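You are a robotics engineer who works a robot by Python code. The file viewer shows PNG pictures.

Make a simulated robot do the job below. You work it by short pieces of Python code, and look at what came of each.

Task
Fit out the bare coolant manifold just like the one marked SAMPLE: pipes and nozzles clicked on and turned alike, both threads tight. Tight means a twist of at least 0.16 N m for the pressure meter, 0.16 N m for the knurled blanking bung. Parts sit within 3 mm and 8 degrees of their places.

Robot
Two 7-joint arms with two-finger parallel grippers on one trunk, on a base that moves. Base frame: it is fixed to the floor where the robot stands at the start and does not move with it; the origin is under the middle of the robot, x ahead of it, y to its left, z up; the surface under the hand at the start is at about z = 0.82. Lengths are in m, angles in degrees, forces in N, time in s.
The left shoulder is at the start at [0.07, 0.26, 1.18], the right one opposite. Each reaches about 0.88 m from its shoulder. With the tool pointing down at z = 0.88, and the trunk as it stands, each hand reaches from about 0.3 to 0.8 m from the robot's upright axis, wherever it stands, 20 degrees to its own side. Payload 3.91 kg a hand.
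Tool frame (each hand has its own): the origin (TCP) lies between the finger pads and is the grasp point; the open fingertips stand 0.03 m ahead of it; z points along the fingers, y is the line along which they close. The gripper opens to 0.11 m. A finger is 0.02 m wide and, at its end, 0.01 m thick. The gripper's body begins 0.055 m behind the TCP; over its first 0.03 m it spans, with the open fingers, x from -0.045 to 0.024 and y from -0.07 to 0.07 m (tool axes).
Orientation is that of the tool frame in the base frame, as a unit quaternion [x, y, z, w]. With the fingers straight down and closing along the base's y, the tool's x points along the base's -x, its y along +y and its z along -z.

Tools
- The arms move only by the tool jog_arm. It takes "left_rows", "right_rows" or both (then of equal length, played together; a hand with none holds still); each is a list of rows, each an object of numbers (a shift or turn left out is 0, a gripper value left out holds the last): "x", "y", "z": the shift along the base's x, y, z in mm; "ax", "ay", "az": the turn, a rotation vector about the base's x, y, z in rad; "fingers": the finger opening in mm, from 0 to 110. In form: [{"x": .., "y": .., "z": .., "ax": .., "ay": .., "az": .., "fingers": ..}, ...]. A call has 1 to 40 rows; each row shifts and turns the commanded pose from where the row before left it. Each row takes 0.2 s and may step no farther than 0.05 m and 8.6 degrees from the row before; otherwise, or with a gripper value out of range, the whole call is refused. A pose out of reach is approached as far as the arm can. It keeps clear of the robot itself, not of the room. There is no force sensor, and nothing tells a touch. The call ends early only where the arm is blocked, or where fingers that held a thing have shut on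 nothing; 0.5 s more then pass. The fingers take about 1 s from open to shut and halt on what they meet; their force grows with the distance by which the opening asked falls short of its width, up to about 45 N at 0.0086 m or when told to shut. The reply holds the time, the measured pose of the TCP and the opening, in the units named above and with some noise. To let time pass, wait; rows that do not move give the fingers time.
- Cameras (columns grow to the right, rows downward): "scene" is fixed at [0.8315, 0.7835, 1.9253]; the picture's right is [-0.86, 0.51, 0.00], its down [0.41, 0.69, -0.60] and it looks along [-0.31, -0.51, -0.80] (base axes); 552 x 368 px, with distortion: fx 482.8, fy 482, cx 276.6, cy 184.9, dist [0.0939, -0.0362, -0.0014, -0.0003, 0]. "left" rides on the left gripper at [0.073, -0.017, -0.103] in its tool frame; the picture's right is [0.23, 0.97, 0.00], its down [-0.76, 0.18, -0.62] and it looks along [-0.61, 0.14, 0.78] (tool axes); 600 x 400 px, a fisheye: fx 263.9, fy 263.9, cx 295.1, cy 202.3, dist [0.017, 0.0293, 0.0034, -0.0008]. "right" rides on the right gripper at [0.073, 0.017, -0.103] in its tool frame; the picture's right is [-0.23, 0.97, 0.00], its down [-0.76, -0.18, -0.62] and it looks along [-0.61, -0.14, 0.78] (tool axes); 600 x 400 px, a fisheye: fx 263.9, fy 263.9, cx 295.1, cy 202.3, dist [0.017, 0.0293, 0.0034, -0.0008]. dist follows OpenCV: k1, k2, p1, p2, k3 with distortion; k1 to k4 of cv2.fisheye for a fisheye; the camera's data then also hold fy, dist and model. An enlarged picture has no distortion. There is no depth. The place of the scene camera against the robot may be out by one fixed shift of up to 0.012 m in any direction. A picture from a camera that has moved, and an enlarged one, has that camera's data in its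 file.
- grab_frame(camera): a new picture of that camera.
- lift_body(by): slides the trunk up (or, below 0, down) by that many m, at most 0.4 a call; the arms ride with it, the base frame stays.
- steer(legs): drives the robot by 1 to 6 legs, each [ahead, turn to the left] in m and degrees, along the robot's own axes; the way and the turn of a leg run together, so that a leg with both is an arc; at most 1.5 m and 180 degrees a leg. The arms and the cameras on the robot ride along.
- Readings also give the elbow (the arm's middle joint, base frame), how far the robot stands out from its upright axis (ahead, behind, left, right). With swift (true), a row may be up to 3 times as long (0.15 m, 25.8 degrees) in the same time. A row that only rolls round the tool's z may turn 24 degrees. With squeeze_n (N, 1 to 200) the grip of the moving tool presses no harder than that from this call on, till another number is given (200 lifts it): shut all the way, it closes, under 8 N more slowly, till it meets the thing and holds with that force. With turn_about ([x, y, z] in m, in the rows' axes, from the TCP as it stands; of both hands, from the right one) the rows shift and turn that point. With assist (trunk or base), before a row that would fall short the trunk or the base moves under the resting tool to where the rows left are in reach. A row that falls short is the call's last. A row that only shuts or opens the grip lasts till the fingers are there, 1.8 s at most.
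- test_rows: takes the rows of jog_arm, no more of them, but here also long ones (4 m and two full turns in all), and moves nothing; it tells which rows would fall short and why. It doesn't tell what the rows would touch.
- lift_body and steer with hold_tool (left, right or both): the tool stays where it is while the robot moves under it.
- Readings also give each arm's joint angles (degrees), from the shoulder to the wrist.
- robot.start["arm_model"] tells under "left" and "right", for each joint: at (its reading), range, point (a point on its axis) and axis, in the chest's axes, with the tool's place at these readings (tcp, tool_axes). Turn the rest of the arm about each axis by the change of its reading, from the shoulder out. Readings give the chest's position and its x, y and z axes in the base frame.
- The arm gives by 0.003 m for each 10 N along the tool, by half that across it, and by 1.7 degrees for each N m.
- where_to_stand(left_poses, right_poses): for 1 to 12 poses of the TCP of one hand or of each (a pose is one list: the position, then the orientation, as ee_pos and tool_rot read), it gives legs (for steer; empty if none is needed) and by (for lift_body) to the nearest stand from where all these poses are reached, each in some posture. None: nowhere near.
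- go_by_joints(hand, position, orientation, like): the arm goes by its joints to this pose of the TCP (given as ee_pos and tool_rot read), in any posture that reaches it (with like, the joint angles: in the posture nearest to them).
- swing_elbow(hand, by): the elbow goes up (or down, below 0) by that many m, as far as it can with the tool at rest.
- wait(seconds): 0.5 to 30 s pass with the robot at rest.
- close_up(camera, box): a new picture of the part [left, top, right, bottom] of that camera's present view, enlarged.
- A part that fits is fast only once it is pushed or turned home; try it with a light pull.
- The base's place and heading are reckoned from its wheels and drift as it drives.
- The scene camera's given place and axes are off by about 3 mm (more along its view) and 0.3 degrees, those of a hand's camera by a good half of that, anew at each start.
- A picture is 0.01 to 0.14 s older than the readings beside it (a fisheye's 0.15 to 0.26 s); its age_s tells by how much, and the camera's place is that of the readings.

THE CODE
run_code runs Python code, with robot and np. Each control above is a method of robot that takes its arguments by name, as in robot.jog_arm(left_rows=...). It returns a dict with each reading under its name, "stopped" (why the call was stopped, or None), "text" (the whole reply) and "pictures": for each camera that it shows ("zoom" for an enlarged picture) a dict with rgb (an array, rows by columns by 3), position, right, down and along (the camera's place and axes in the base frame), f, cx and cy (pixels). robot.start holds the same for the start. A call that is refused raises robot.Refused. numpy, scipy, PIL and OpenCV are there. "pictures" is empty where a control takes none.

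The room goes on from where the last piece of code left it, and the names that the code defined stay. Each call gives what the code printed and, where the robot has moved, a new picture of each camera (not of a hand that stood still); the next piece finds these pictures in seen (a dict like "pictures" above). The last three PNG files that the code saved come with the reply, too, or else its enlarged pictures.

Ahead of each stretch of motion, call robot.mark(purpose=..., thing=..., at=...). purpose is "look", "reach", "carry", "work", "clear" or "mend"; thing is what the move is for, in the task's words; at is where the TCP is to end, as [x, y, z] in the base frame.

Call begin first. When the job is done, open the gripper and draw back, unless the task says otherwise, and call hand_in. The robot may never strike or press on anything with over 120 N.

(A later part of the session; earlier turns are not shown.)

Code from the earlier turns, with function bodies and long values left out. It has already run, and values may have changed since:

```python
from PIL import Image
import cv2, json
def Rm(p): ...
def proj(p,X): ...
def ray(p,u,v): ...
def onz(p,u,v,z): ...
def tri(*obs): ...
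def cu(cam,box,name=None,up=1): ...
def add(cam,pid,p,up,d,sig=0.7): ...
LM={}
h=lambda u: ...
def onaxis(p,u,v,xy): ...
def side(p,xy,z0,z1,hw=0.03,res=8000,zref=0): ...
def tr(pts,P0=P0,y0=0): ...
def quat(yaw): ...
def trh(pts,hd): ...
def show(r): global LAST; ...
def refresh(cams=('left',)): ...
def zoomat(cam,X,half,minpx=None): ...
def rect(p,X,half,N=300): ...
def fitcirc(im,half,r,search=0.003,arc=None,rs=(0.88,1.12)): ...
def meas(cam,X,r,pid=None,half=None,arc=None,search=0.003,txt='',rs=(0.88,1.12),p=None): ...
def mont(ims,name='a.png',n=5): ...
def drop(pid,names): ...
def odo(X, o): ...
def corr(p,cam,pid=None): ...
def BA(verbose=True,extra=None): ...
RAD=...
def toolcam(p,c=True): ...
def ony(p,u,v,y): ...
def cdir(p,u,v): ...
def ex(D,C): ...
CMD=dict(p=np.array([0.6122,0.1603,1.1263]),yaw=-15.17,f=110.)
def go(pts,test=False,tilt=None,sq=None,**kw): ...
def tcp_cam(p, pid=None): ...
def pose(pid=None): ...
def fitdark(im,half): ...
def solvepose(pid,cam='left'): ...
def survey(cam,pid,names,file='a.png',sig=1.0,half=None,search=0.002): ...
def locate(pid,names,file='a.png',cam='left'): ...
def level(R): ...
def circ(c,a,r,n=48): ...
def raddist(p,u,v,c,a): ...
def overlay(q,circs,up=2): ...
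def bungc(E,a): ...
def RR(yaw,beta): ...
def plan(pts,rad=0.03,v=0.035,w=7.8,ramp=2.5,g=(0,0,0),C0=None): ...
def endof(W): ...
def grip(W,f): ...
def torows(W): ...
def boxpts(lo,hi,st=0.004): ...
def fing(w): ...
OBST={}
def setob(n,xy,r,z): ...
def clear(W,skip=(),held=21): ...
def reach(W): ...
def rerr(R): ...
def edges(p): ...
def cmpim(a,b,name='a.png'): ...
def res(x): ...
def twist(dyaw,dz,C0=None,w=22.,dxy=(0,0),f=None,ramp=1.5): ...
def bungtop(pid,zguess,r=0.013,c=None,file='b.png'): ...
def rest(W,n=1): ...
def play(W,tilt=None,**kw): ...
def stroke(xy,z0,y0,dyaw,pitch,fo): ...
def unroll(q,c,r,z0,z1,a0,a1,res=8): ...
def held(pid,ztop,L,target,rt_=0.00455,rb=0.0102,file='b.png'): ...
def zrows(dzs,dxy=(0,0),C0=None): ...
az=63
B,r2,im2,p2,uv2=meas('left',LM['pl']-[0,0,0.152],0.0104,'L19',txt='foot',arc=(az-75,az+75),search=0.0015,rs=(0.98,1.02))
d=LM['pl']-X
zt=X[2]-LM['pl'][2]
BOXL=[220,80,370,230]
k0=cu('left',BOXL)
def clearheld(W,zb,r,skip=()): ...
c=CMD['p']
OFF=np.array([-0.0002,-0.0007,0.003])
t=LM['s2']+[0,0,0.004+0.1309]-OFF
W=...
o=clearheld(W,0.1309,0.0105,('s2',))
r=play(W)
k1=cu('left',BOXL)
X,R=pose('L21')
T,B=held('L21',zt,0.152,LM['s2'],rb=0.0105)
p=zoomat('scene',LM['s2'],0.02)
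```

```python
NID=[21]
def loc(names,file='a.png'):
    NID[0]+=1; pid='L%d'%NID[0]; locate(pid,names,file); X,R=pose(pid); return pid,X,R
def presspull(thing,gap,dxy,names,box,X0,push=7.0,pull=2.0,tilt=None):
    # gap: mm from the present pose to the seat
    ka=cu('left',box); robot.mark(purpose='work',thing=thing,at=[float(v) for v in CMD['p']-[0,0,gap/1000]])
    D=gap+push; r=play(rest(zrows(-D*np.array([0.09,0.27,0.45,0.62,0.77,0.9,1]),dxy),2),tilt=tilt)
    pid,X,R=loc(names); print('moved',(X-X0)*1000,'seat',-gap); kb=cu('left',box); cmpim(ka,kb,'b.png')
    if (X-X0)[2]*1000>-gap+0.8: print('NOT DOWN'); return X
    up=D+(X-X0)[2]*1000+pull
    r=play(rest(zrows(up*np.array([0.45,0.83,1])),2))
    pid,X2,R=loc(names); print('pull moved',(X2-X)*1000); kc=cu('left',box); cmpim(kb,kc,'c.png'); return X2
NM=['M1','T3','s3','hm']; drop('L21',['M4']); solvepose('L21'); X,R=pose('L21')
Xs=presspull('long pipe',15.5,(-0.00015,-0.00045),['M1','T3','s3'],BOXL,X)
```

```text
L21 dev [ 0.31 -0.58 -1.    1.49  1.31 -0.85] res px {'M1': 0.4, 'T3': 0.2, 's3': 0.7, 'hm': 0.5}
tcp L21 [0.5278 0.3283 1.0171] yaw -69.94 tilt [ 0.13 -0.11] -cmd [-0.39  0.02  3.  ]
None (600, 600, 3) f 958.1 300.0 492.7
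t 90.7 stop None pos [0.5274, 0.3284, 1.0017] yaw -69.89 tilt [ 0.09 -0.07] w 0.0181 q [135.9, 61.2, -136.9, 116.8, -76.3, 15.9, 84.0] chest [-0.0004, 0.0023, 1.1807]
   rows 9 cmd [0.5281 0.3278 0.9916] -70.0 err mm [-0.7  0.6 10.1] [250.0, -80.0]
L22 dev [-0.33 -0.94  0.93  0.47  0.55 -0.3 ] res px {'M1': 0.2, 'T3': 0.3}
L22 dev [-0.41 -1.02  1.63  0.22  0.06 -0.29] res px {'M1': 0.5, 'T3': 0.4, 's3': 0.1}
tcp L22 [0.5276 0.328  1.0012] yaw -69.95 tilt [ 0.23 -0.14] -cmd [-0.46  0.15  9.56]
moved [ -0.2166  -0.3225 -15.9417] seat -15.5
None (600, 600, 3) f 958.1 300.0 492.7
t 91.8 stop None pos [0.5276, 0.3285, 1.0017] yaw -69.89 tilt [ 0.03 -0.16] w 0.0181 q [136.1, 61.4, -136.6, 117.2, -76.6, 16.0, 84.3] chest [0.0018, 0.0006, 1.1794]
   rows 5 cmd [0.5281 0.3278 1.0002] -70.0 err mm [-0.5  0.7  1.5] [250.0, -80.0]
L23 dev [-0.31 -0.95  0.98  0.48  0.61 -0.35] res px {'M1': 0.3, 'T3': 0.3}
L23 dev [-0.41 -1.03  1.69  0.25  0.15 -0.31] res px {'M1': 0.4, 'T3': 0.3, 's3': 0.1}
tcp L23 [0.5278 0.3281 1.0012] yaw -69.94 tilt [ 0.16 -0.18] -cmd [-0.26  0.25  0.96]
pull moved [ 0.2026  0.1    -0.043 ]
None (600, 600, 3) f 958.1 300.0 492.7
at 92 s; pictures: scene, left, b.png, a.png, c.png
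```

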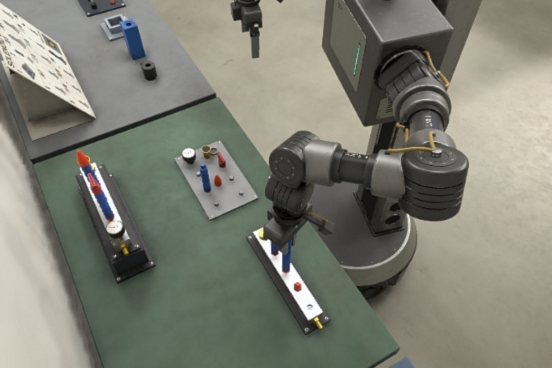

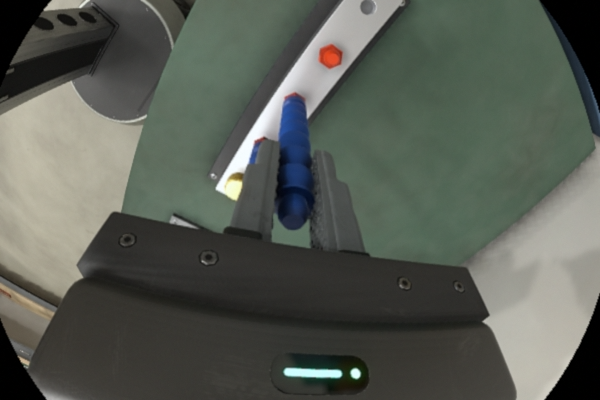

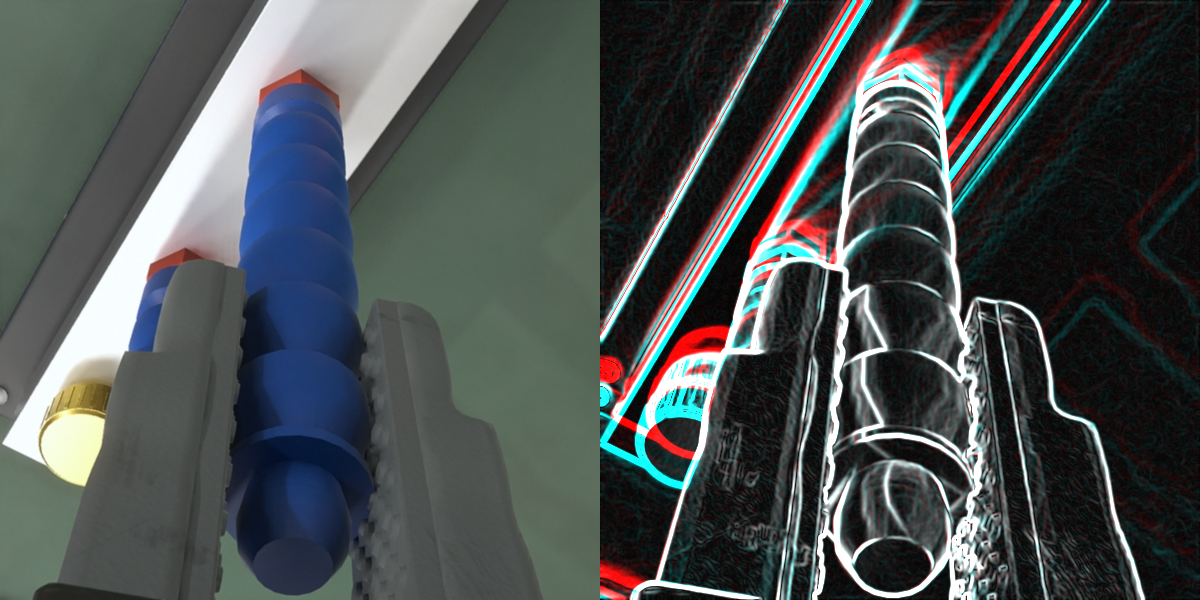

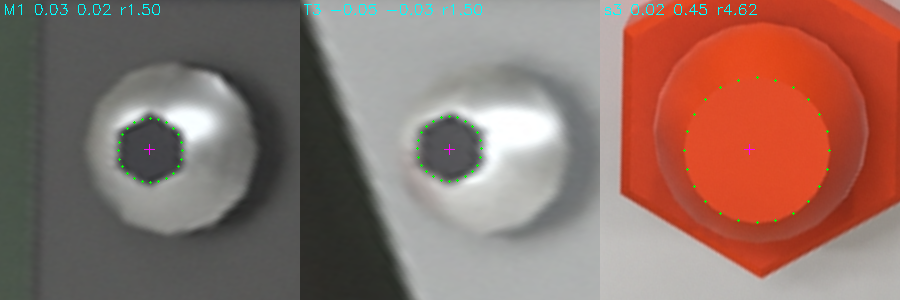

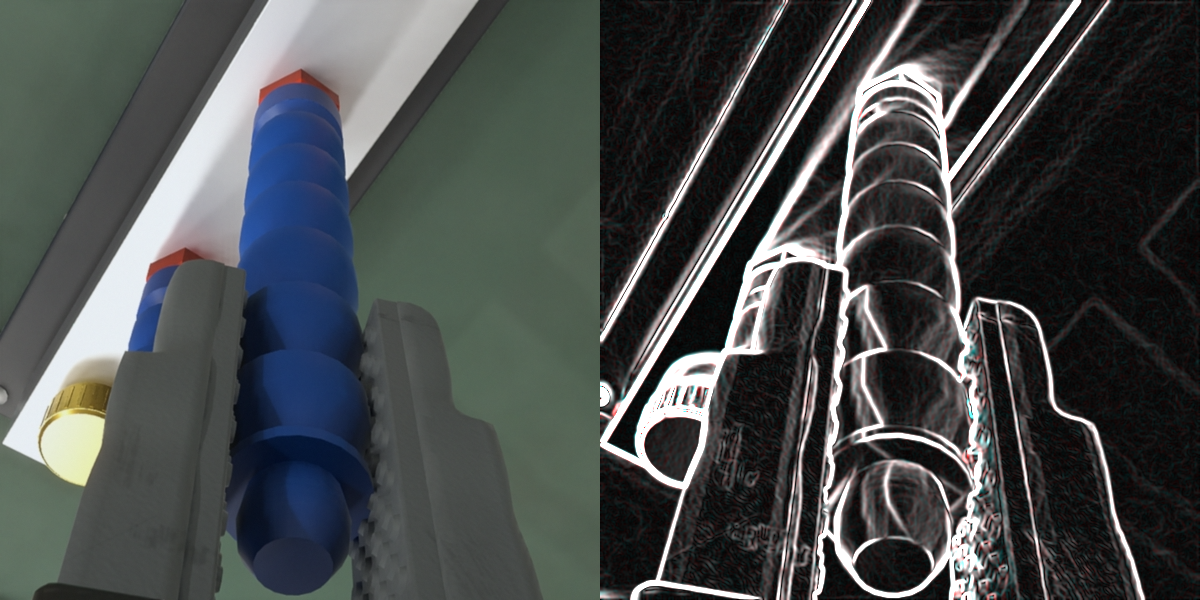

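```python
robot.mark(purpose='clear',thing='long pipe',at=[float(CMD['p'][0]),float(CMD['p'][1]),1.07])
r=play(grip(None,38))
pid,X,R=loc(['M1','T3','s3']); print('sprang',(X-Xs)*1000)
Z=bungtop(pid,0.140,0.00455,LM['s2'])
assert (X-Xs)[2]>0.001
LM['p2']=LM['s2']+[0,0,0.140]; RAD['p2']=0.00455; setob('s2',LM['s2'],0.0105,LM['p2'][2])
OFF=np.array([-0.0002,-0.0015,0.0035]); t=LM['met']+[0,0,0.010]-OFF; c=CMD['p']
W=rest(plan([(c[0],c[1],1.095,-68,40,1.2),(t[0],t[1],1.02,-30,56),(t[0],t[1],t[2]+0.006,-30,56,1.4)],rad=[0.04,0.05],v=0.04),2)
o=clear(W); assert min(v[0] for v in o.values())>5
robot.mark(purpose='reach',thing='pressure meter',at=[float(v) for v in t])
r=play(W)
refresh(('left','right','scene')); BOXM=[235,110,355,230]; k=cu('left',BOXM,'c',2)
```

```text
t 92.6 stop None pos [0.5292, 0.3273, 1.0042] yaw -69.89 tilt [ 0.03 -0.16] w 0.0384 q [136.4, 61.3, -136.5, 117.0, -76.8, 16.3, 84.2] chest [0.0014, 0.0001, 1.1796]
   rows 1 cmd [0.5281 0.3278 1.0002] -70.0 err mm [ 1.1 -0.5  4. ] [250.0, -80.0]
L24 dev [ 0.14  0.75 -0.24 -0.52  0.69 -1.41] res px {'M1': 0.4, 'T3': 0.6}
L24 dev [-0.06  0.54 -0.55 -0.8   1.51 -2.25] res px {'M1': 0.1, 'T3': 0.3, 's3': 0.2}
tcp L24 [0.5278 0.327  1.0044] yaw -69.93 tilt [ 0.03 -0.26] -cmd [-0.29 -0.85  4.18]
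sprang [-0.0313 -1.0976  3.2254]
top over bar 140.16 mm, side miss 0.32, r 4.58 in tool [  0.4744   0.7258 -18.0254]
rows 24 clearance mm {('fing', 's2'): (8.5, 0), ('fing', 'met'): (6.6, 20)}
t 97.6 stop None pos [0.5794, -0.1321, 0.8838] yaw -30.13 tilt [ 0.22 -0.06] w 0.0559 q [98.8, -5.2, -118.5, 64.7, -66.6, 19.8, 146.9] chest [0.0004, 0.0012, 1.1789]
   rows 24 cmd [ 0.5783 -0.1324  0.8801] -30.0 err mm [1.1 0.3 3.7] [340.0, -30.0]
c (600, 600, 3) f 1247.1 300.1 463.8
at 98 s; pictures: scene, left, a.png, b.png, c.png
```

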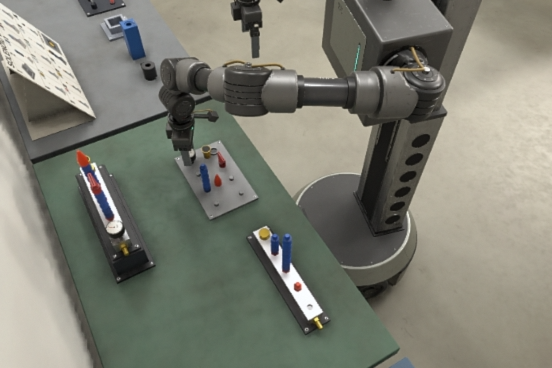

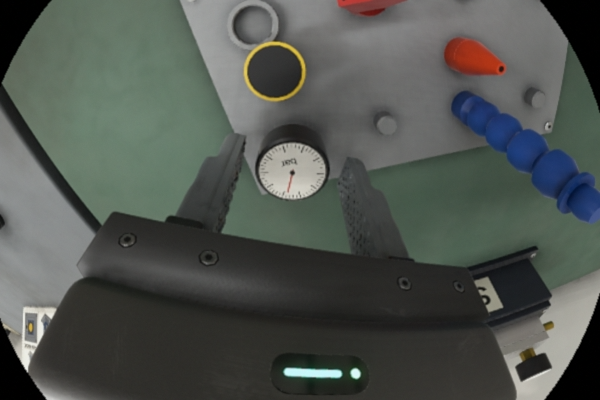

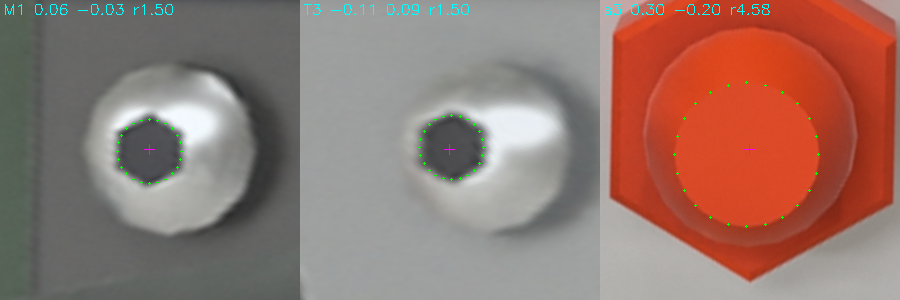

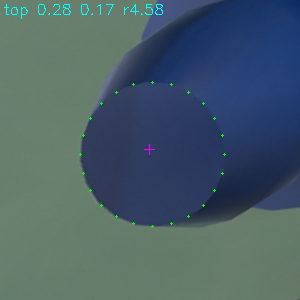

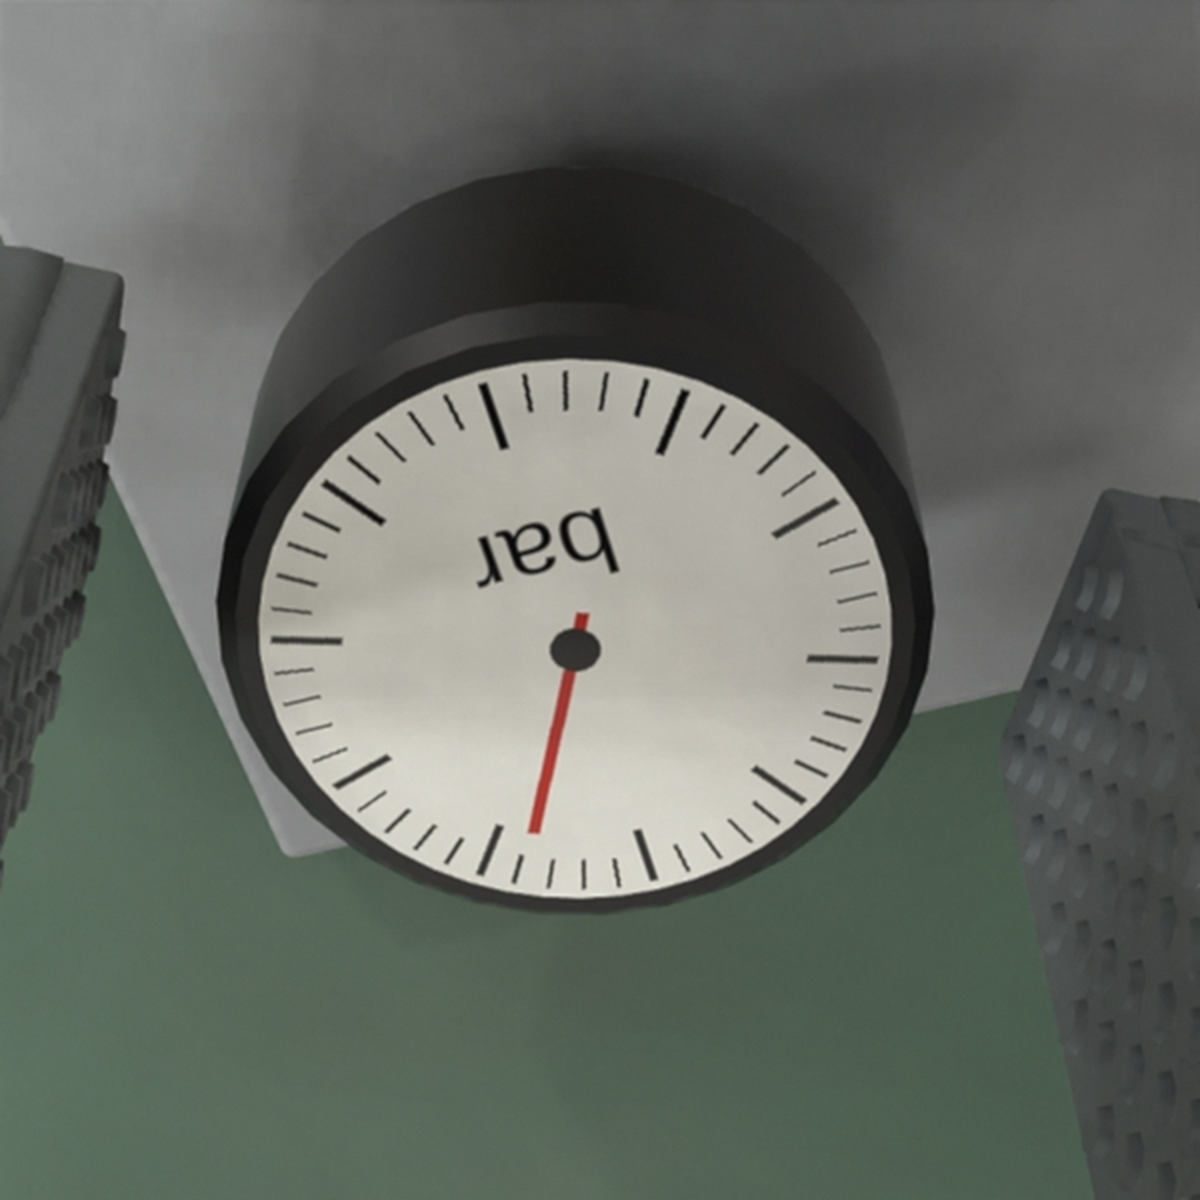

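```python
RAD['met']=0.0175
pid,X,R=loc(['T4','met','yel','cone','pm']); BA(['met','yel','cone','pm'],ex); X,R=pose(pid); print('met in tool',R.T@(LM['met']-X)*1000)
pz=cu('left',[500,325,570,395],'b',1)
shm=LM['SC1']+(LM['hm']-LM['C1'])
Image.fromarray(side(corr(pz,'left',pid),shm,shm[2]-0.02,shm[2]+0.045,0.03,10000,shm[2])).save('c.png')
```

```text
L25 dev [-0.57 -1.68  0.15  0.22 -0.12 -0.35] res px {'T4': 0.1}
L25 dev [-0.77 -1.37 -0.15  1.53 -0.91 -0.28] res px {'T4': 0.2, 'met': 2.5, 'yel': 1.1, 'cone': 0.6, 'pm': 0.3}
tcp L25 [ 0.5782 -0.1329  0.8832] yaw -30.22 tilt [ 0.34 -0.06] -cmd [-0.11 -0.5   3.15]
rms 0.38 bad [] odo [ 0.505  -0.5669 -2.6051]
left [ 0.1131 -0.6307  0.9818 -1.3007  2.0388 -1.1354] sd [0.121  0.3602 0.518  0.678  0.8086 0.7286]
cone [ 0.5447 -0.0173  0.8704] [0.3 0.4 0.6]
met [ 0.5782 -0.1338  0.8674] [0.5 0.5 0.7]
pm [ 0.5802 -0.0136  0.9404] [0.3 0.3 0.6]
yel [ 0.5262 -0.1263  0.8627] [0.4 0.5 0.7]
tcp L25 [ 0.5785 -0.1329  0.8833] yaw -30.22 tilt [ 0.35 -0.06] -cmd [ 0.2  -0.49  3.23]
met in tool [-0.1081 -0.9792 15.8573]
b (600, 600, 3) f 393.0 -243.0 -243.0
at 98 s; pictures: a.png, b.png, c.png
```

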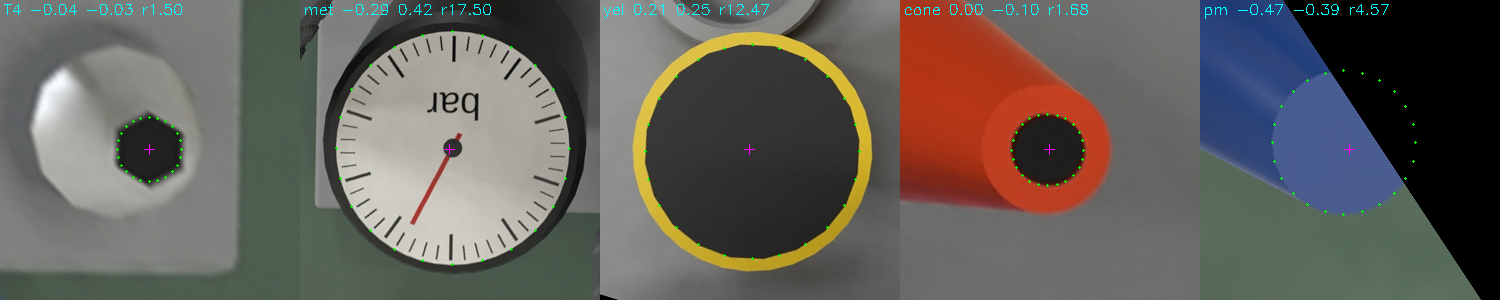

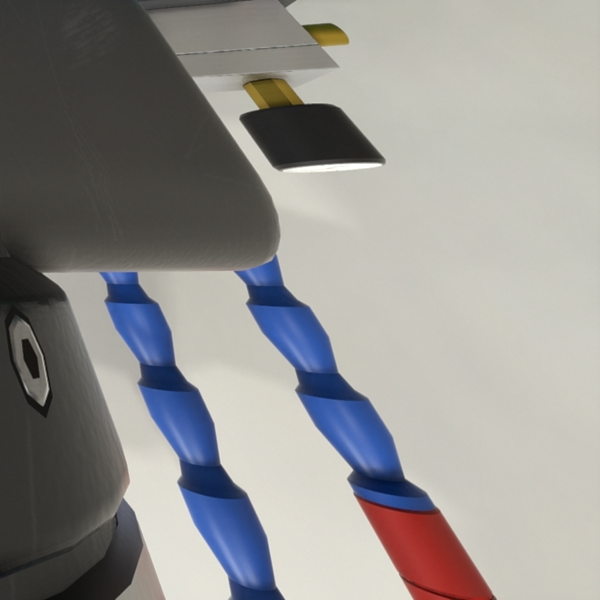

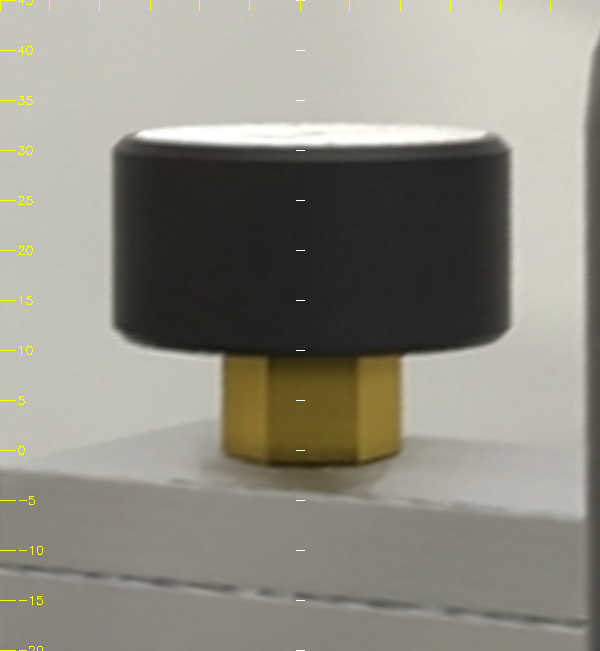

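```python
c=CMD['p']+R@np.array([-0.0001,-0.00075,0])
W=np.array([np.r_[c-[0,0,0.004],-30,50,0],np.r_[c-[0,0,0.007],-30,45,0],np.r_[c-[0,0,0.007],-30,0,0]])
r=play(W,tilt=level(R)*0.6)
assert 0.036<r['left_gripper_width']<0.041
pid,X,R=loc(['T4','yel','cone']); zt=X[2]-LM['met'][2]
Y,rr,im,p,uv=meas('left',LM['met'],0.0175,pid,txt='met'); MT=R.T@(Y-X); print('met in tool',MT*1000)
k0=cu('left',BOXM)
OBST.pop('met'); c=CMD['p']; OFF=np.array([-0.0003,-0.0003,0.003]); t=LM['hm']+[0,0,0.005+0.0391+zt]-OFF
for yw in (35,30,25,20):
    W=rest(plan([(c[0],c[1],0.925,-30,0,2),(0.665,-0.06,0.94,-28,0,1.1),(0.675,0.42,0.945,yw-15,0,1.1),(t[0],t[1],0.94,yw,0,1.2),(t[0],t[1],t[2],yw,0,2.5)],rad=[0.025,0.07,0.09,0.022],v=0.04),2)
    tt=reach(W); print(yw,tt)
    if 'every row' in tt: break
o=clear(W,held=40); o2=clearheld(W,0.0391+zt,0.02)
```

```text
t 99.2 stop None pos [0.579, -0.1336, 0.8775] yaw -30.13 tilt [-0.16  0.28] w 0.0383 q [98.0, -6.0, -119.0, 63.1, -66.6, 20.4, 146.2] chest [0.0005, 0.0012, 1.1789]
   rows 3 cmd [ 0.578  -0.1331  0.8731] -30.0 err mm [ 1.  -0.5  4.4] [340.0, -30.0]
L26 dev [ 0.32  0.17 -0.39 -0.    0.13  0.05] res px {'T4': 0.0}
L26 dev [ 0.61  0.03 -0.25 -0.01 -0.    0.48] res px {'T4': 0.1, 'yel': 0.1, 'cone': 0.0}
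tcp L26 [ 0.5782 -0.134   0.8767] yaw -30.20 tilt [-0.11  0.24] -cmd [ 0.27 -0.92  3.63]
met in tool [ 0.0942 -0.24    9.2619]
None (600, 600, 3) f 1247.1 300.1 463.8
35 every row is in reach
rows 29 clearance mm {('fing', 'tray'): (18.6, 0), ('fing', 's3'): (15.2, 26)}
held clearance {'yel': 18.0, 's3': 23.4}
at 99 s; pictures: scene, left, a.png
```

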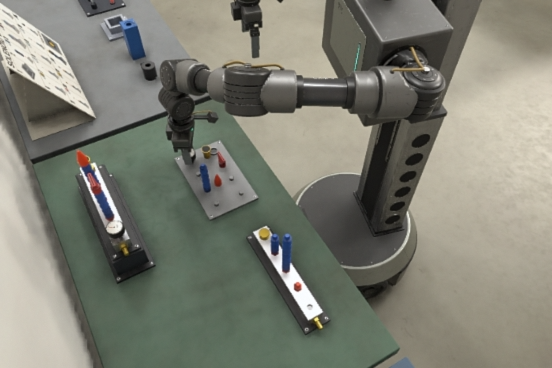

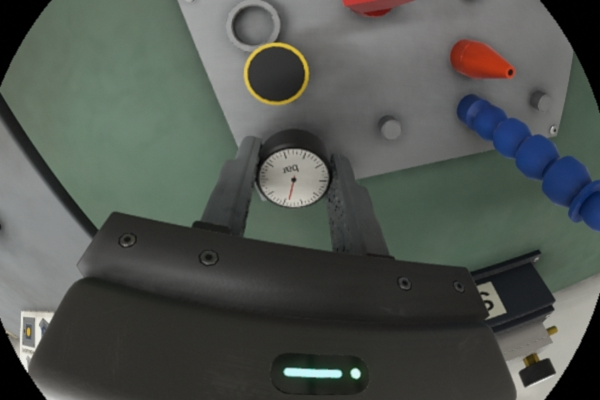

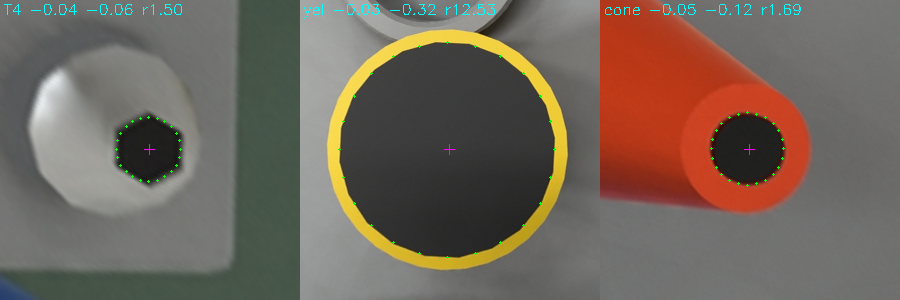

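```python
for y in (45,40,-250,-255,-260,-265): print(y,end=' '); clear(np.array([np.r_[t[:2],0.899,y,50,0]]))
W=rest(plan([(c[0],c[1],0.925,-30,0,2),(0.665,-0.06,0.94,-30,0,1.1),(0.665,0.40,0.945,-30,0,1.1),(t[0],t[1],0.94,-30,0,1.2),(t[0],t[1],t[2],-30,0,2.5)],rad=[0.025,0.07,0.09,0.022],v=0.04),2)
o=clear(W,held=40); o2=clearheld(W,0.0391+zt,0.02); assert min(v[0] for v in o.values())>10
robot.mark(purpose='carry',thing='pressure meter',at=[float(v) for v in t-[0,0,0.005]])
r=play(W)
refresh(('left','scene','right')); k1=cu('left',BOXM); cmpim(k0,k1,'b.png')
```

```text
45 rows 1 clearance mm {('fing', 's3'): (18.4, 0), ('fing', 'bar'): (9.0, 0)}
40 rows 1 clearance mm {('fing', 's3'): (15.6, 0), ('fing', 'bar'): (9.0, 0)}
-250 rows 1 clearance mm {('fing', 'bar'): (9.0, 0)}
-255 rows 1 clearance mm {('fing', 'bar'): (9.0, 0)}
-260 rows 1 clearance mm {('fing', 'bar'): (9.0, 0)}
-265 rows 1 clearance mm {('fing', 'bar'): (9.0, 0), ('cam', 's2'): (11.1, 0)}
rows 28 clearance mm {('fing', 'tray'): (18.6, 0), ('fing', 's3'): (13.2, 27)}
held clearance {'yel': 18.0, 's3': 22.7}
t 104.9 stop None pos [0.5297, 0.4389, 0.9144] yaw -30.13 tilt [-0.05  0.25] w 0.0383 q [126.2, 75.7, -136.2, 104.9, -77.7, 5.2, 101.2] chest [0.0007, 0.0016, 1.1788]
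   rows 28 cmd [0.5303 0.438  0.9103] -30.0 err mm [-0.6  0.9  4.1] [270.0, -70.0]
None (600, 600, 3) f 1247.1 300.1 463.8
at 105 s; pictures: scene, left, b.png
```

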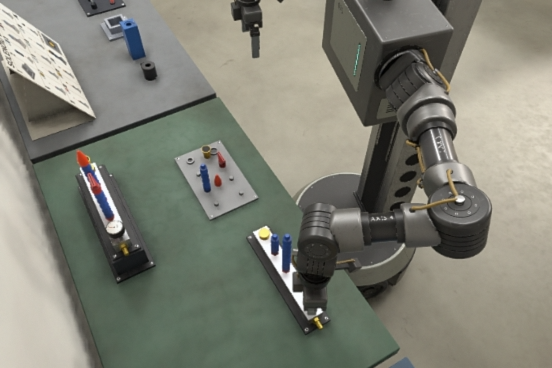

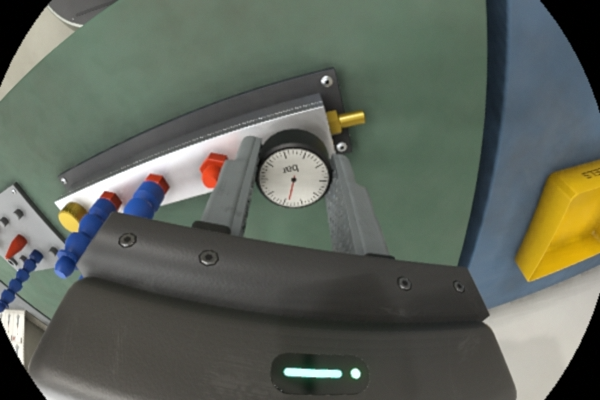

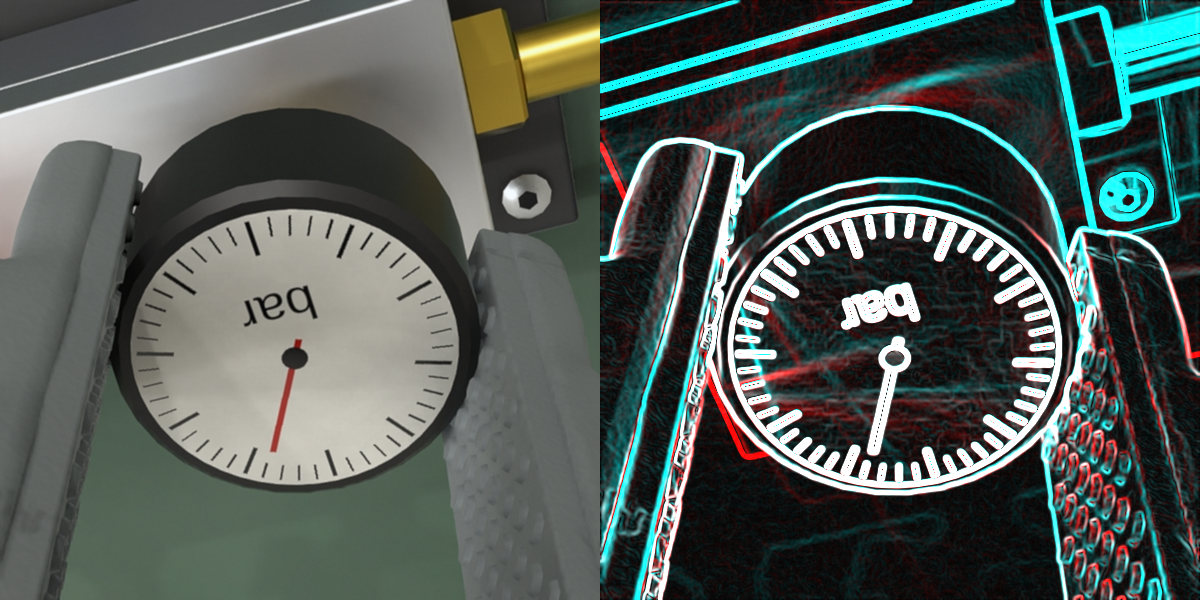

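```python
pid,X,R=loc(['M1','M3','M4','s3','p1']); drop(pid,['p1']); BA(['hm','s1','s2','s3','hb','M3','M4'],ex); X,R=pose(pid)
top=X+R@MT; print('top-hole',(top-LM['hm'])*1000)
Rg=tcp_cam(k0,'L26')[1]; dn_t=Rg.T@[0,0,-1]; print('axis in tool at pick',dn_t); foot=top+R@np.array([dn_t[0],0,1])*0.0391; print('foot-hole',(foot-LM['hm'])*1000)
mc=np.mean([LM[k] for k in ('M1','M2','M3','M4')],0); u=(LM['M3']+LM['M4']-LM['M1']-LM['M2']); u/=np.linalg.norm(u); print([((mc+u*d-LM[k])*1000)[:2].round(2) for k,d in (('hb',-.11),('s1',-.055),('s2',0),('s3',.055),('hm',.11))])
```

```text
L27 dev [ 0.64  0.26  1.22 -0.06  0.58  0.54] res px {'M1': 0.2, 'M3': 0.4, 'M4': 0.4}
L27 dev [ 1.1   0.25  1.66  0.59 -1.1  -0.22] res px {'M1': 0.6, 'M3': 1.2, 'M4': 0.8, 's3': 0.7, 'p1': 0.2}
tcp L27 [0.5293 0.4382 0.9137] yaw -30.16 tilt [-0.12  0.22] -cmd [-1.03  0.22  3.39]
rms 0.37 bad [] odo [ 0.5787 -0.4338 -2.6785]
left [ 0.1109 -0.6057  1.0437 -1.172   2.1055 -1.2426] sd [0.1161 0.3566 0.5126 0.6634 0.7572 0.6976]
M3 [0.5036 0.4701 0.8306] [0.4 0.5 0.6]
M4 [0.5575 0.4692 0.8306] [0.4 0.5 0.6]
hb [0.526  0.2175 0.8599] [0.3 0.3 0.6]
hm [0.5299 0.4376 0.86  ] [0.4 0.4 0.6]
s1 [0.527  0.2725 0.8823] [0.3 0.3 0.6]
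s2 [0.528  0.3275 0.8823] [0.3 0.3 0.6]
s3 [0.529  0.3825 0.8823] [0.3 0.4 0.6]
tcp L27 [0.5291 0.4382 0.914 ] yaw -30.15 tilt [-0.1   0.25] -cmd [-1.26  0.23  3.62]
top-hole [-1.0691  0.4517 44.7136]
axis in tool at pick [-0.0037 -0.0027  1.    ]
foot-hole [-1.0076  0.549   5.6135]
[array([0.15, 0.04]), array([ 0.04, -0.01]), array([0.03, 0.  ]), array([ 0.01, -0.03]), array([ 0.07, -0.1 ])]
at 105 s; pictures: a.png
```

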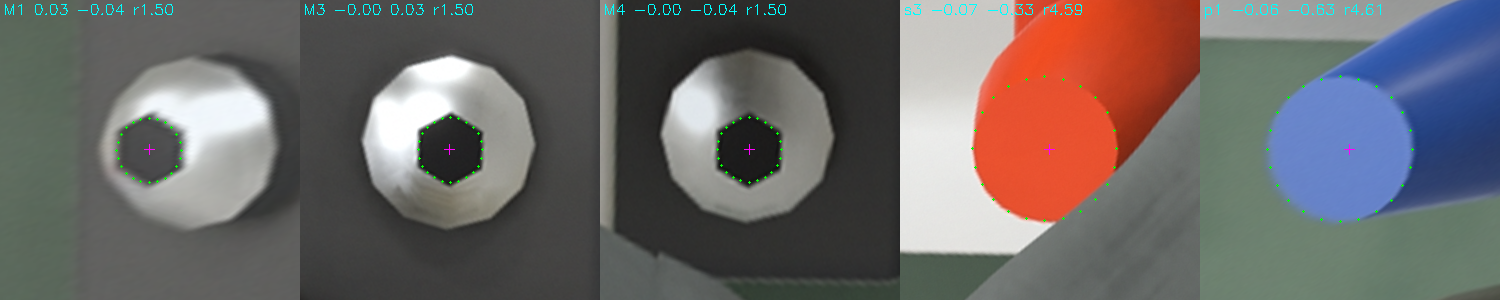

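```python
LM['p1']=LM['s1']+[0,0,0.06]; LM['p2']=LM['s2']+[0,0,0.14]
X0=X.copy()
r=play(rest(zrows([-1.5,-4,-6.5,-8],(0.00105,-0.0006)),2),tilt=level(R)*0.5)
pid,X,R=loc(['M1','M3','M4','s3']); print('moved',(X-X0)*1000,'top-hole',(X+R@MT-LM['hm'])*1000)
k2=cu('left',BOXM); cmpim(k1,k2,'b.png')
def dial(pid,zg,file='c.png'):
    Z=bungtop(pid,zg,0.0175,LM['hm'],file); p=zoomat('left',Z,0.022); im=rect(corr(p,'left',pid),Z,0.022,440).astype(float)
    m=(im[...,0]>1.6*im[...,1])&(im[...,0]>70); V,U=np.mgrid[:440,:440]; m&=np.hypot(U-220,V-220)<150
    P=np.stack([V[m],U[m]],1).astype(float); d=np.linalg.svd(P-P.mean(0),full_matrices=False)[2][0]; d*=np.sign(d@(P.mean(0)-219.5))
    a=np.degrees(np.arctan2(d[1],d[0])); print('needle',round(a,1)); return Z,a
Z,a0=dial(pid,0.0385)
```

```text
t 106.2 stop None pos [0.5306, 0.4377, 0.9056] yaw -30.13 tilt [-0.05  0.25] w 0.0383 q [124.8, 75.5, -136.3, 104.6, -76.3, 4.7, 101.3] chest [0.0002, 0.001, 1.1789]
   rows 6 cmd [0.5314 0.4374 0.9023] -30.0 err mm [-0.8  0.3  3.3] [270.0, -70.0]
L28 dev [ 0.95 -0.76 -0.81  0.26 -0.99 -0.77] res px {'M1': 0.2, 'M3': 0.3, 'M4': 0.4}
L28 dev [ 1.03 -0.7  -0.74  0.64 -1.28 -0.97] res px {'M1': 0.2, 'M3': 0.1, 'M4': 0.3, 's3': 0.2}
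tcp L28 [0.5302 0.4376 0.9057] yaw -30.11 tilt [-0.02  0.24] -cmd [-1.14  0.29  3.4 ]
moved [ 1.1695 -0.5381 -8.2217] top-hole [ 0.113  -0.0889 36.4916]
None (600, 600, 3) f 1247.1 300.1 463.8
top over bar 36.55 mm, side miss 0.02, r 17.49 in tool [ 0.2309 -0.2439  9.1991]
needle -27.7
at 106 s; pictures: scene, left, a.png, b.png, c.png
```

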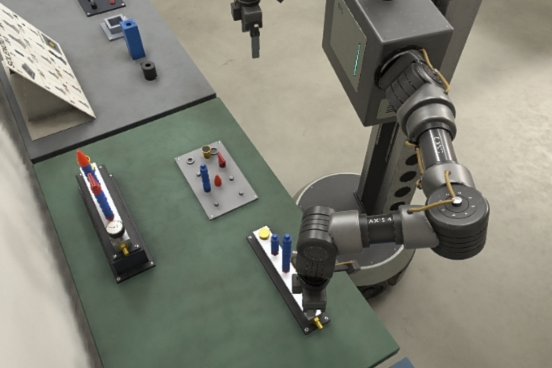

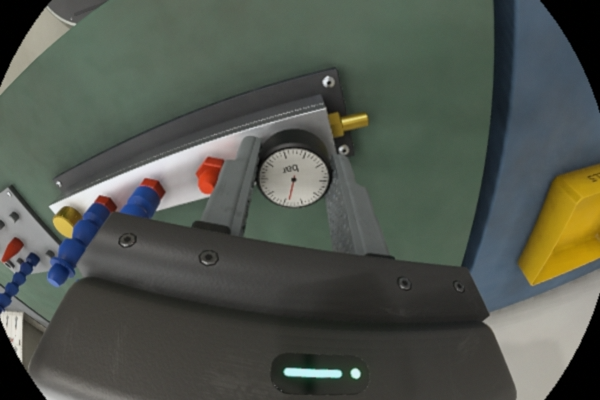

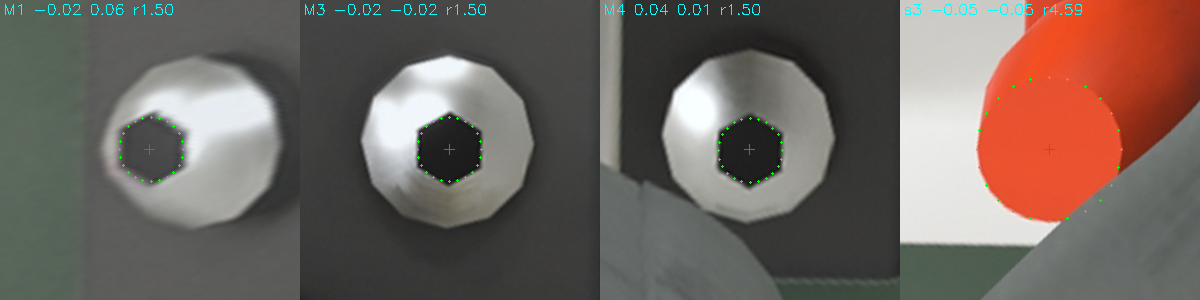

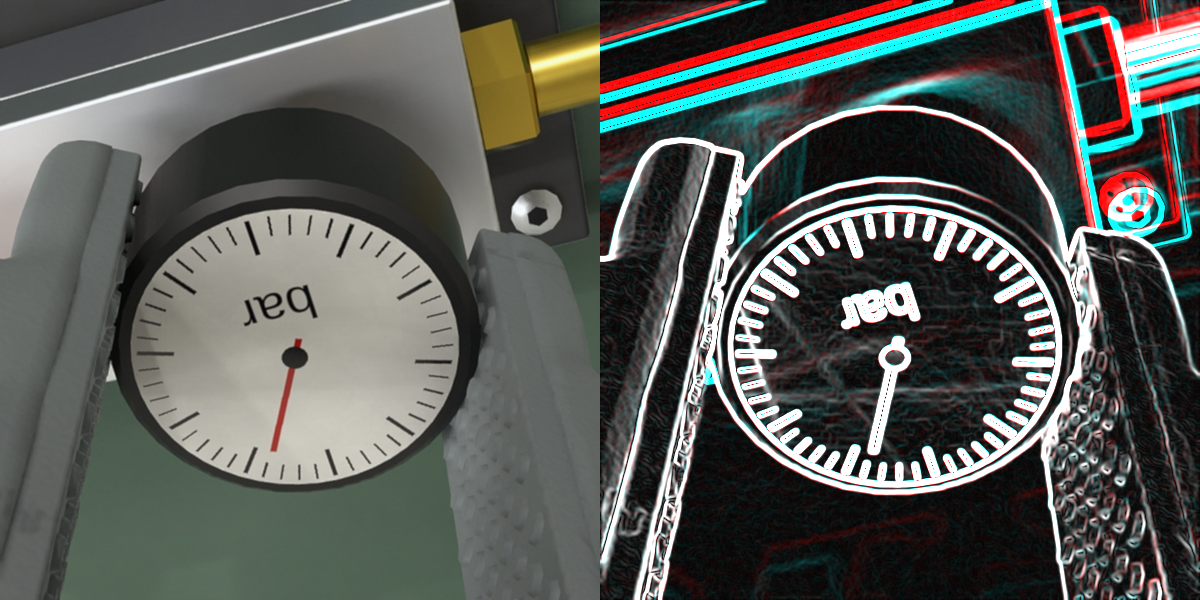

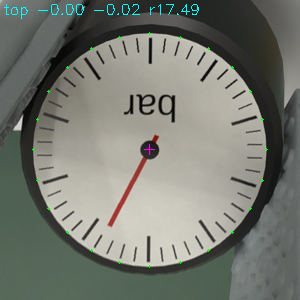

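```python
X0=X.copy()
r=play(rest(zrows([-1.3,-2.5]),2))
pid,X,R=loc(['M1','M3','M4','s3']); print('moved',(X-X0)*1000,'top-hole',(X+R@MT-LM['hm'])*1000)
Z,a0=dial(pid,0.035)
```

```text
t 107.1 stop None pos [0.5306, 0.4377, 0.9056] yaw -30.13 tilt [-0.05  0.25] w 0.0383 q [124.6, 75.4, -136.2, 104.4, -76.2, 4.7, 101.2] chest [-0.0008, 0.0018, 1.1796]
   rows 4 cmd [0.5314 0.4374 0.8998] -30.0 err mm [-0.8  0.3  5.8] [270.0, -70.0]
L29 dev [ 0.93 -0.79 -0.78  0.25 -0.78 -0.55] res px {'M1': 0.2, 'M3': 0.3, 'M4': 0.3}
L29 dev [ 1.01 -0.69 -0.72  0.76 -1.11 -0.72] res px {'M1': 0.2, 'M3': 0.1, 'M4': 0.3, 's3': 0.3}
tcp L29 [0.5302 0.4376 0.9057] yaw -30.15 tilt [-0.01  0.27] -cmd [-1.14  0.26  5.88]
moved [-0.0021 -0.0263 -0.0166] top-hole [ 0.1114 -0.1098 36.4749]
top over bar 36.56 mm, side miss 0.03, r 17.49 in tool [ 0.2383 -0.233   9.173 ]
needle -27.7
at 107 s; pictures: scene, a.png, c.png
```

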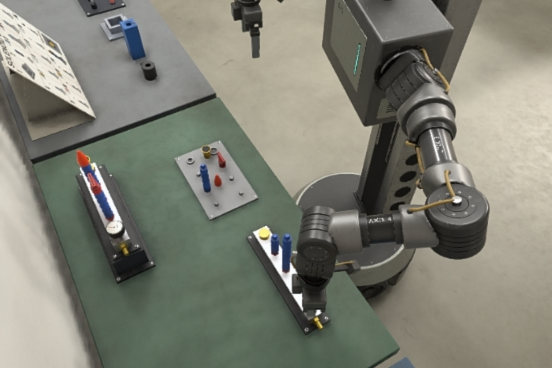

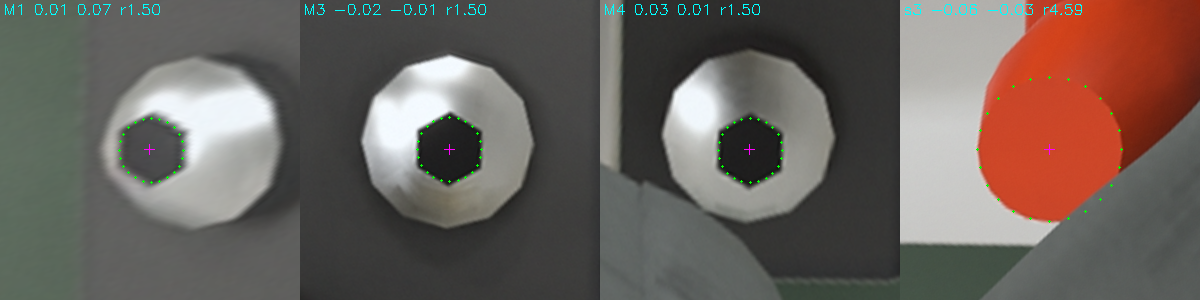

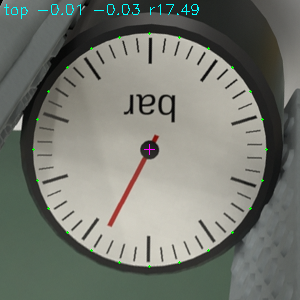

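```python
W=rest(twist(-228,-0.0005),3); clear(W,held=40)
robot.mark(purpose='work',thing='pressure meter',at=[float(v) for v in W[-1,:3]])
r=play(W,squeeze_n=30)
refresh(('left','scene'))
k3=cu('left',BOXM); cmpim(k2,k3,'b.png')
```

```text
rows 15 clearance mm {('fing', 's3'): (11.2, 6), ('fing', 'bar'): (9.3, 11)}
t 110.2 stop None pos [0.5302, 0.4383, 0.9053] yaw 102.09 tilt [ 0.18 -0.14] w 0.0384 q [125.1, 75.8, -136.5, 104.4, -76.0, 5.0, -126.9] chest [-0.0, 0.0005, 1.1779]
   rows 15 cmd [0.5314 0.4374 0.8993] -258.0 err mm [-1.2  0.9  6. ] [40.0, -300.0]
None (600, 600, 3) f 1247.1 300.1 463.8
at 110 s; pictures: scene, left, b.png
```

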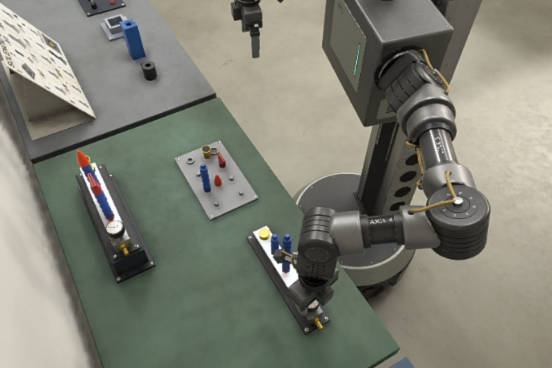

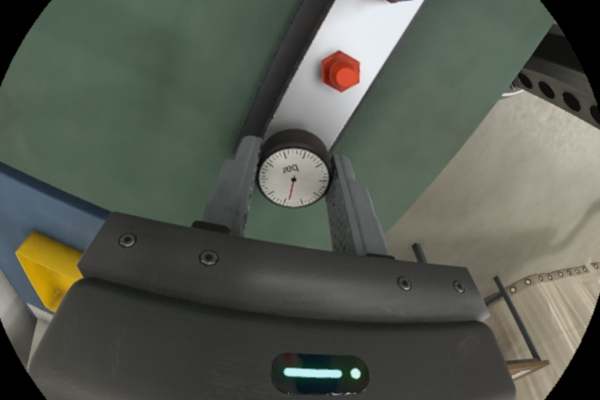

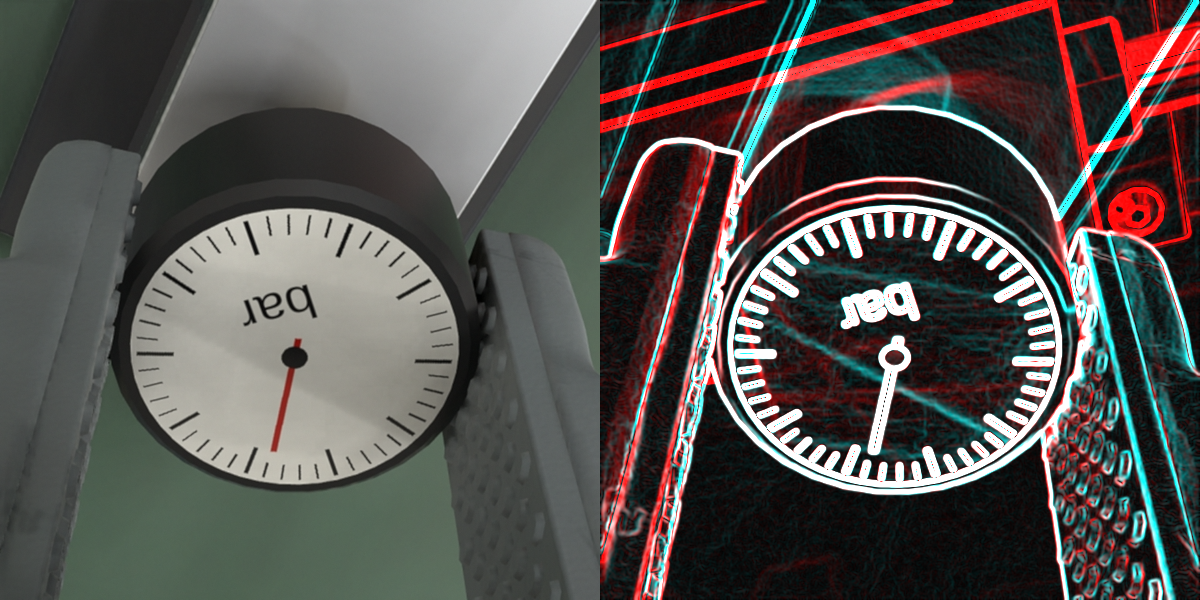

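```python
B3=[280,20,400,140]; ka=cu('left',B3)
r=play(rest(zrows([2,4]),2))
refresh(('left',)); kb=cu('left',B3); cmpim(ka,kb,'a.png')
def shift(a,b,roi):
    A=edges(a).astype(np.float32);B=edges(b).astype(np.float32); m=np.zeros(A.shape,np.uint8); m[roi[1]:roi[3],roi[0]:roi[2]]=1
    x0,y0,x1,y1=roi; M=np.array([[1,0,x0],[0,1,y0]],np.float32)
    cc,M=cv2.findTransformECC(A[y0:y1,x0:x1],B,M,cv2.MOTION_AFFINE,(3,200,1e-7),None,5); s=np.sqrt(np.linalg.det(M[:,:2])); print('cc',cc,'scale',s,M); return s
s=shift(ka,kb,(190,150,420,400)); print('rose by about mm',(1/s-1)*138)
```

```text
None (600, 600, 3) f 973.2 92.3 834.1
t 111.1 stop None pos [0.5302, 0.4383, 0.9053] yaw 102.09 tilt [ 0.03 -0.32] w 0.0384 q [125.2, 75.9, -136.4, 104.5, -76.2, 5.0, -127.0] chest [-0.0007, 0.0001, 1.1787]
   rows 4 cmd [0.5314 0.4374 0.9033] -258.0 err mm [-1.2  0.9  2. ] [40.0, -300.0]
None (600, 600, 3) f 973.2 92.3 834.1
cc 0.9969188163635228 scale 0.9994175 [[  0.9998   0.0025 189.2484]
 [ -0.003    0.999  150.0251]]
rose by about mm 0.08042836
at 111 s; pictures: scene, a.png
```

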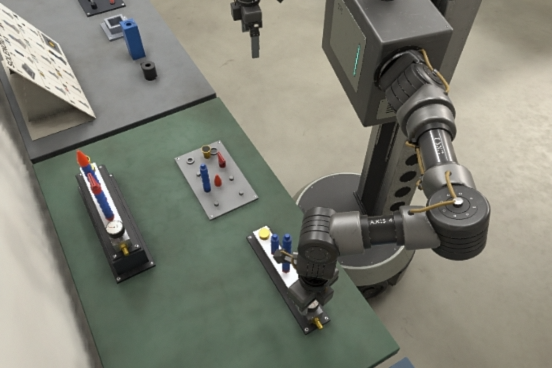

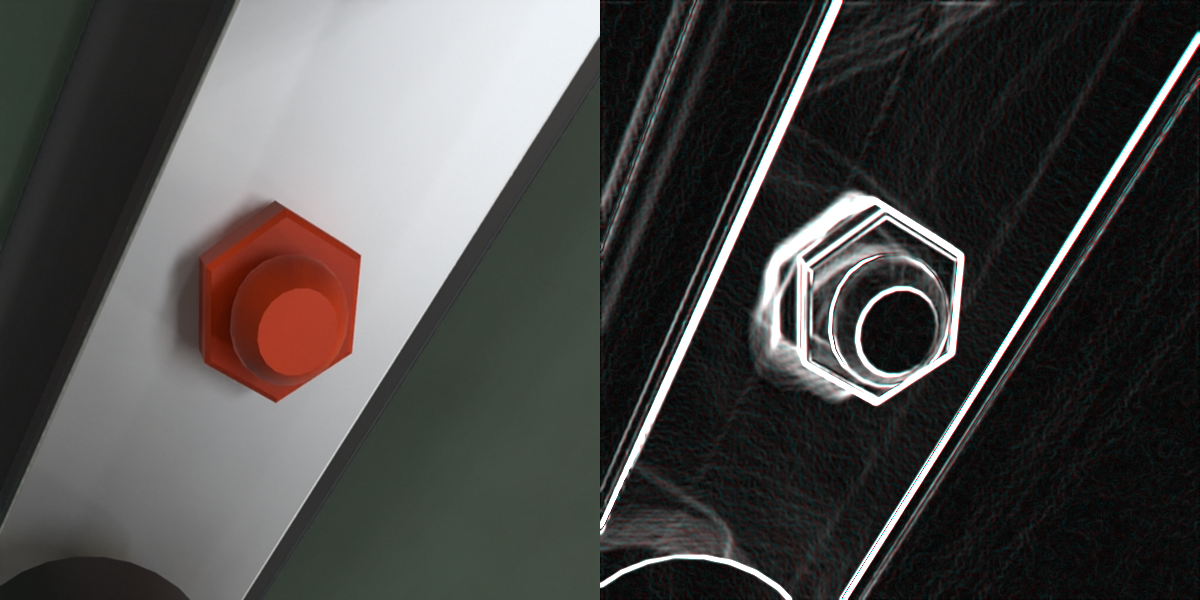

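```python
def regrip(y0,z0,xy=None,fo=50):
    A=grip(None,fo); c=CMD['p']; xy=c[:2] if xy is None else np.array(xy)
    B=grip(twist(y0-CMD['yaw'],z0-c[2],endof(A),w=23.5,dxy=xy-c[:2]),0); return np.vstack([A,B])
W=regrip(36,0.9013); clear(W,held=40)
robot.mark(purpose='work',thing='pressure meter',at=[float(v) for v in W[-1,:3]])
r=play(W)
pid,X,R=loc(['M1','M3','s3']); Z,a1=dial(pid,0.0355); k0=cu('left',BOXM)
```

```text
rows 17 clearance mm {('fing', 'bar'): (11.3, 16), ('fing', 's3'): (6.6, 5)}
t 116.6 stop None pos [0.5302, 0.4368, 0.9056] yaw 35.89 tilt [0.07 0.14] w 0.0384 q [114.7, 77.5, -122.4, 103.9, -80.9, 2.9, 166.2] chest [0.0006, 0.0009, 1.1791]
   rows 17 cmd [0.5314 0.4374 0.9013] 36.0 err mm [-1.2 -0.6  4.3] [340.0, 0.0]
M1 -115 is not a number from 0 to 400
L30 dev [ 0.2  -0.1  -0.07  0.02  0.04  0.01] res px {'M3': 0.0}
M1 -115 is not a number from 0 to 400
L30 dev [ 0.34 -0.25  0.47 -0.06 -0.07  0.11] res px {'M3': 0.0, 's3': 0.0}
tcp L30 [0.53   0.4377 0.9058] yaw 35.88 tilt [-0.03  0.19] -cmd [-1.37  0.37  4.54]
top over bar 35.61 mm, side miss 0.21, r 17.49 in tool [ 0.1074 -0.2747 10.2381]
needle 104.6
None (600, 600, 3) f 1247.1 300.1 463.8
at 117 s; pictures: scene, left, a.png, c.png
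```

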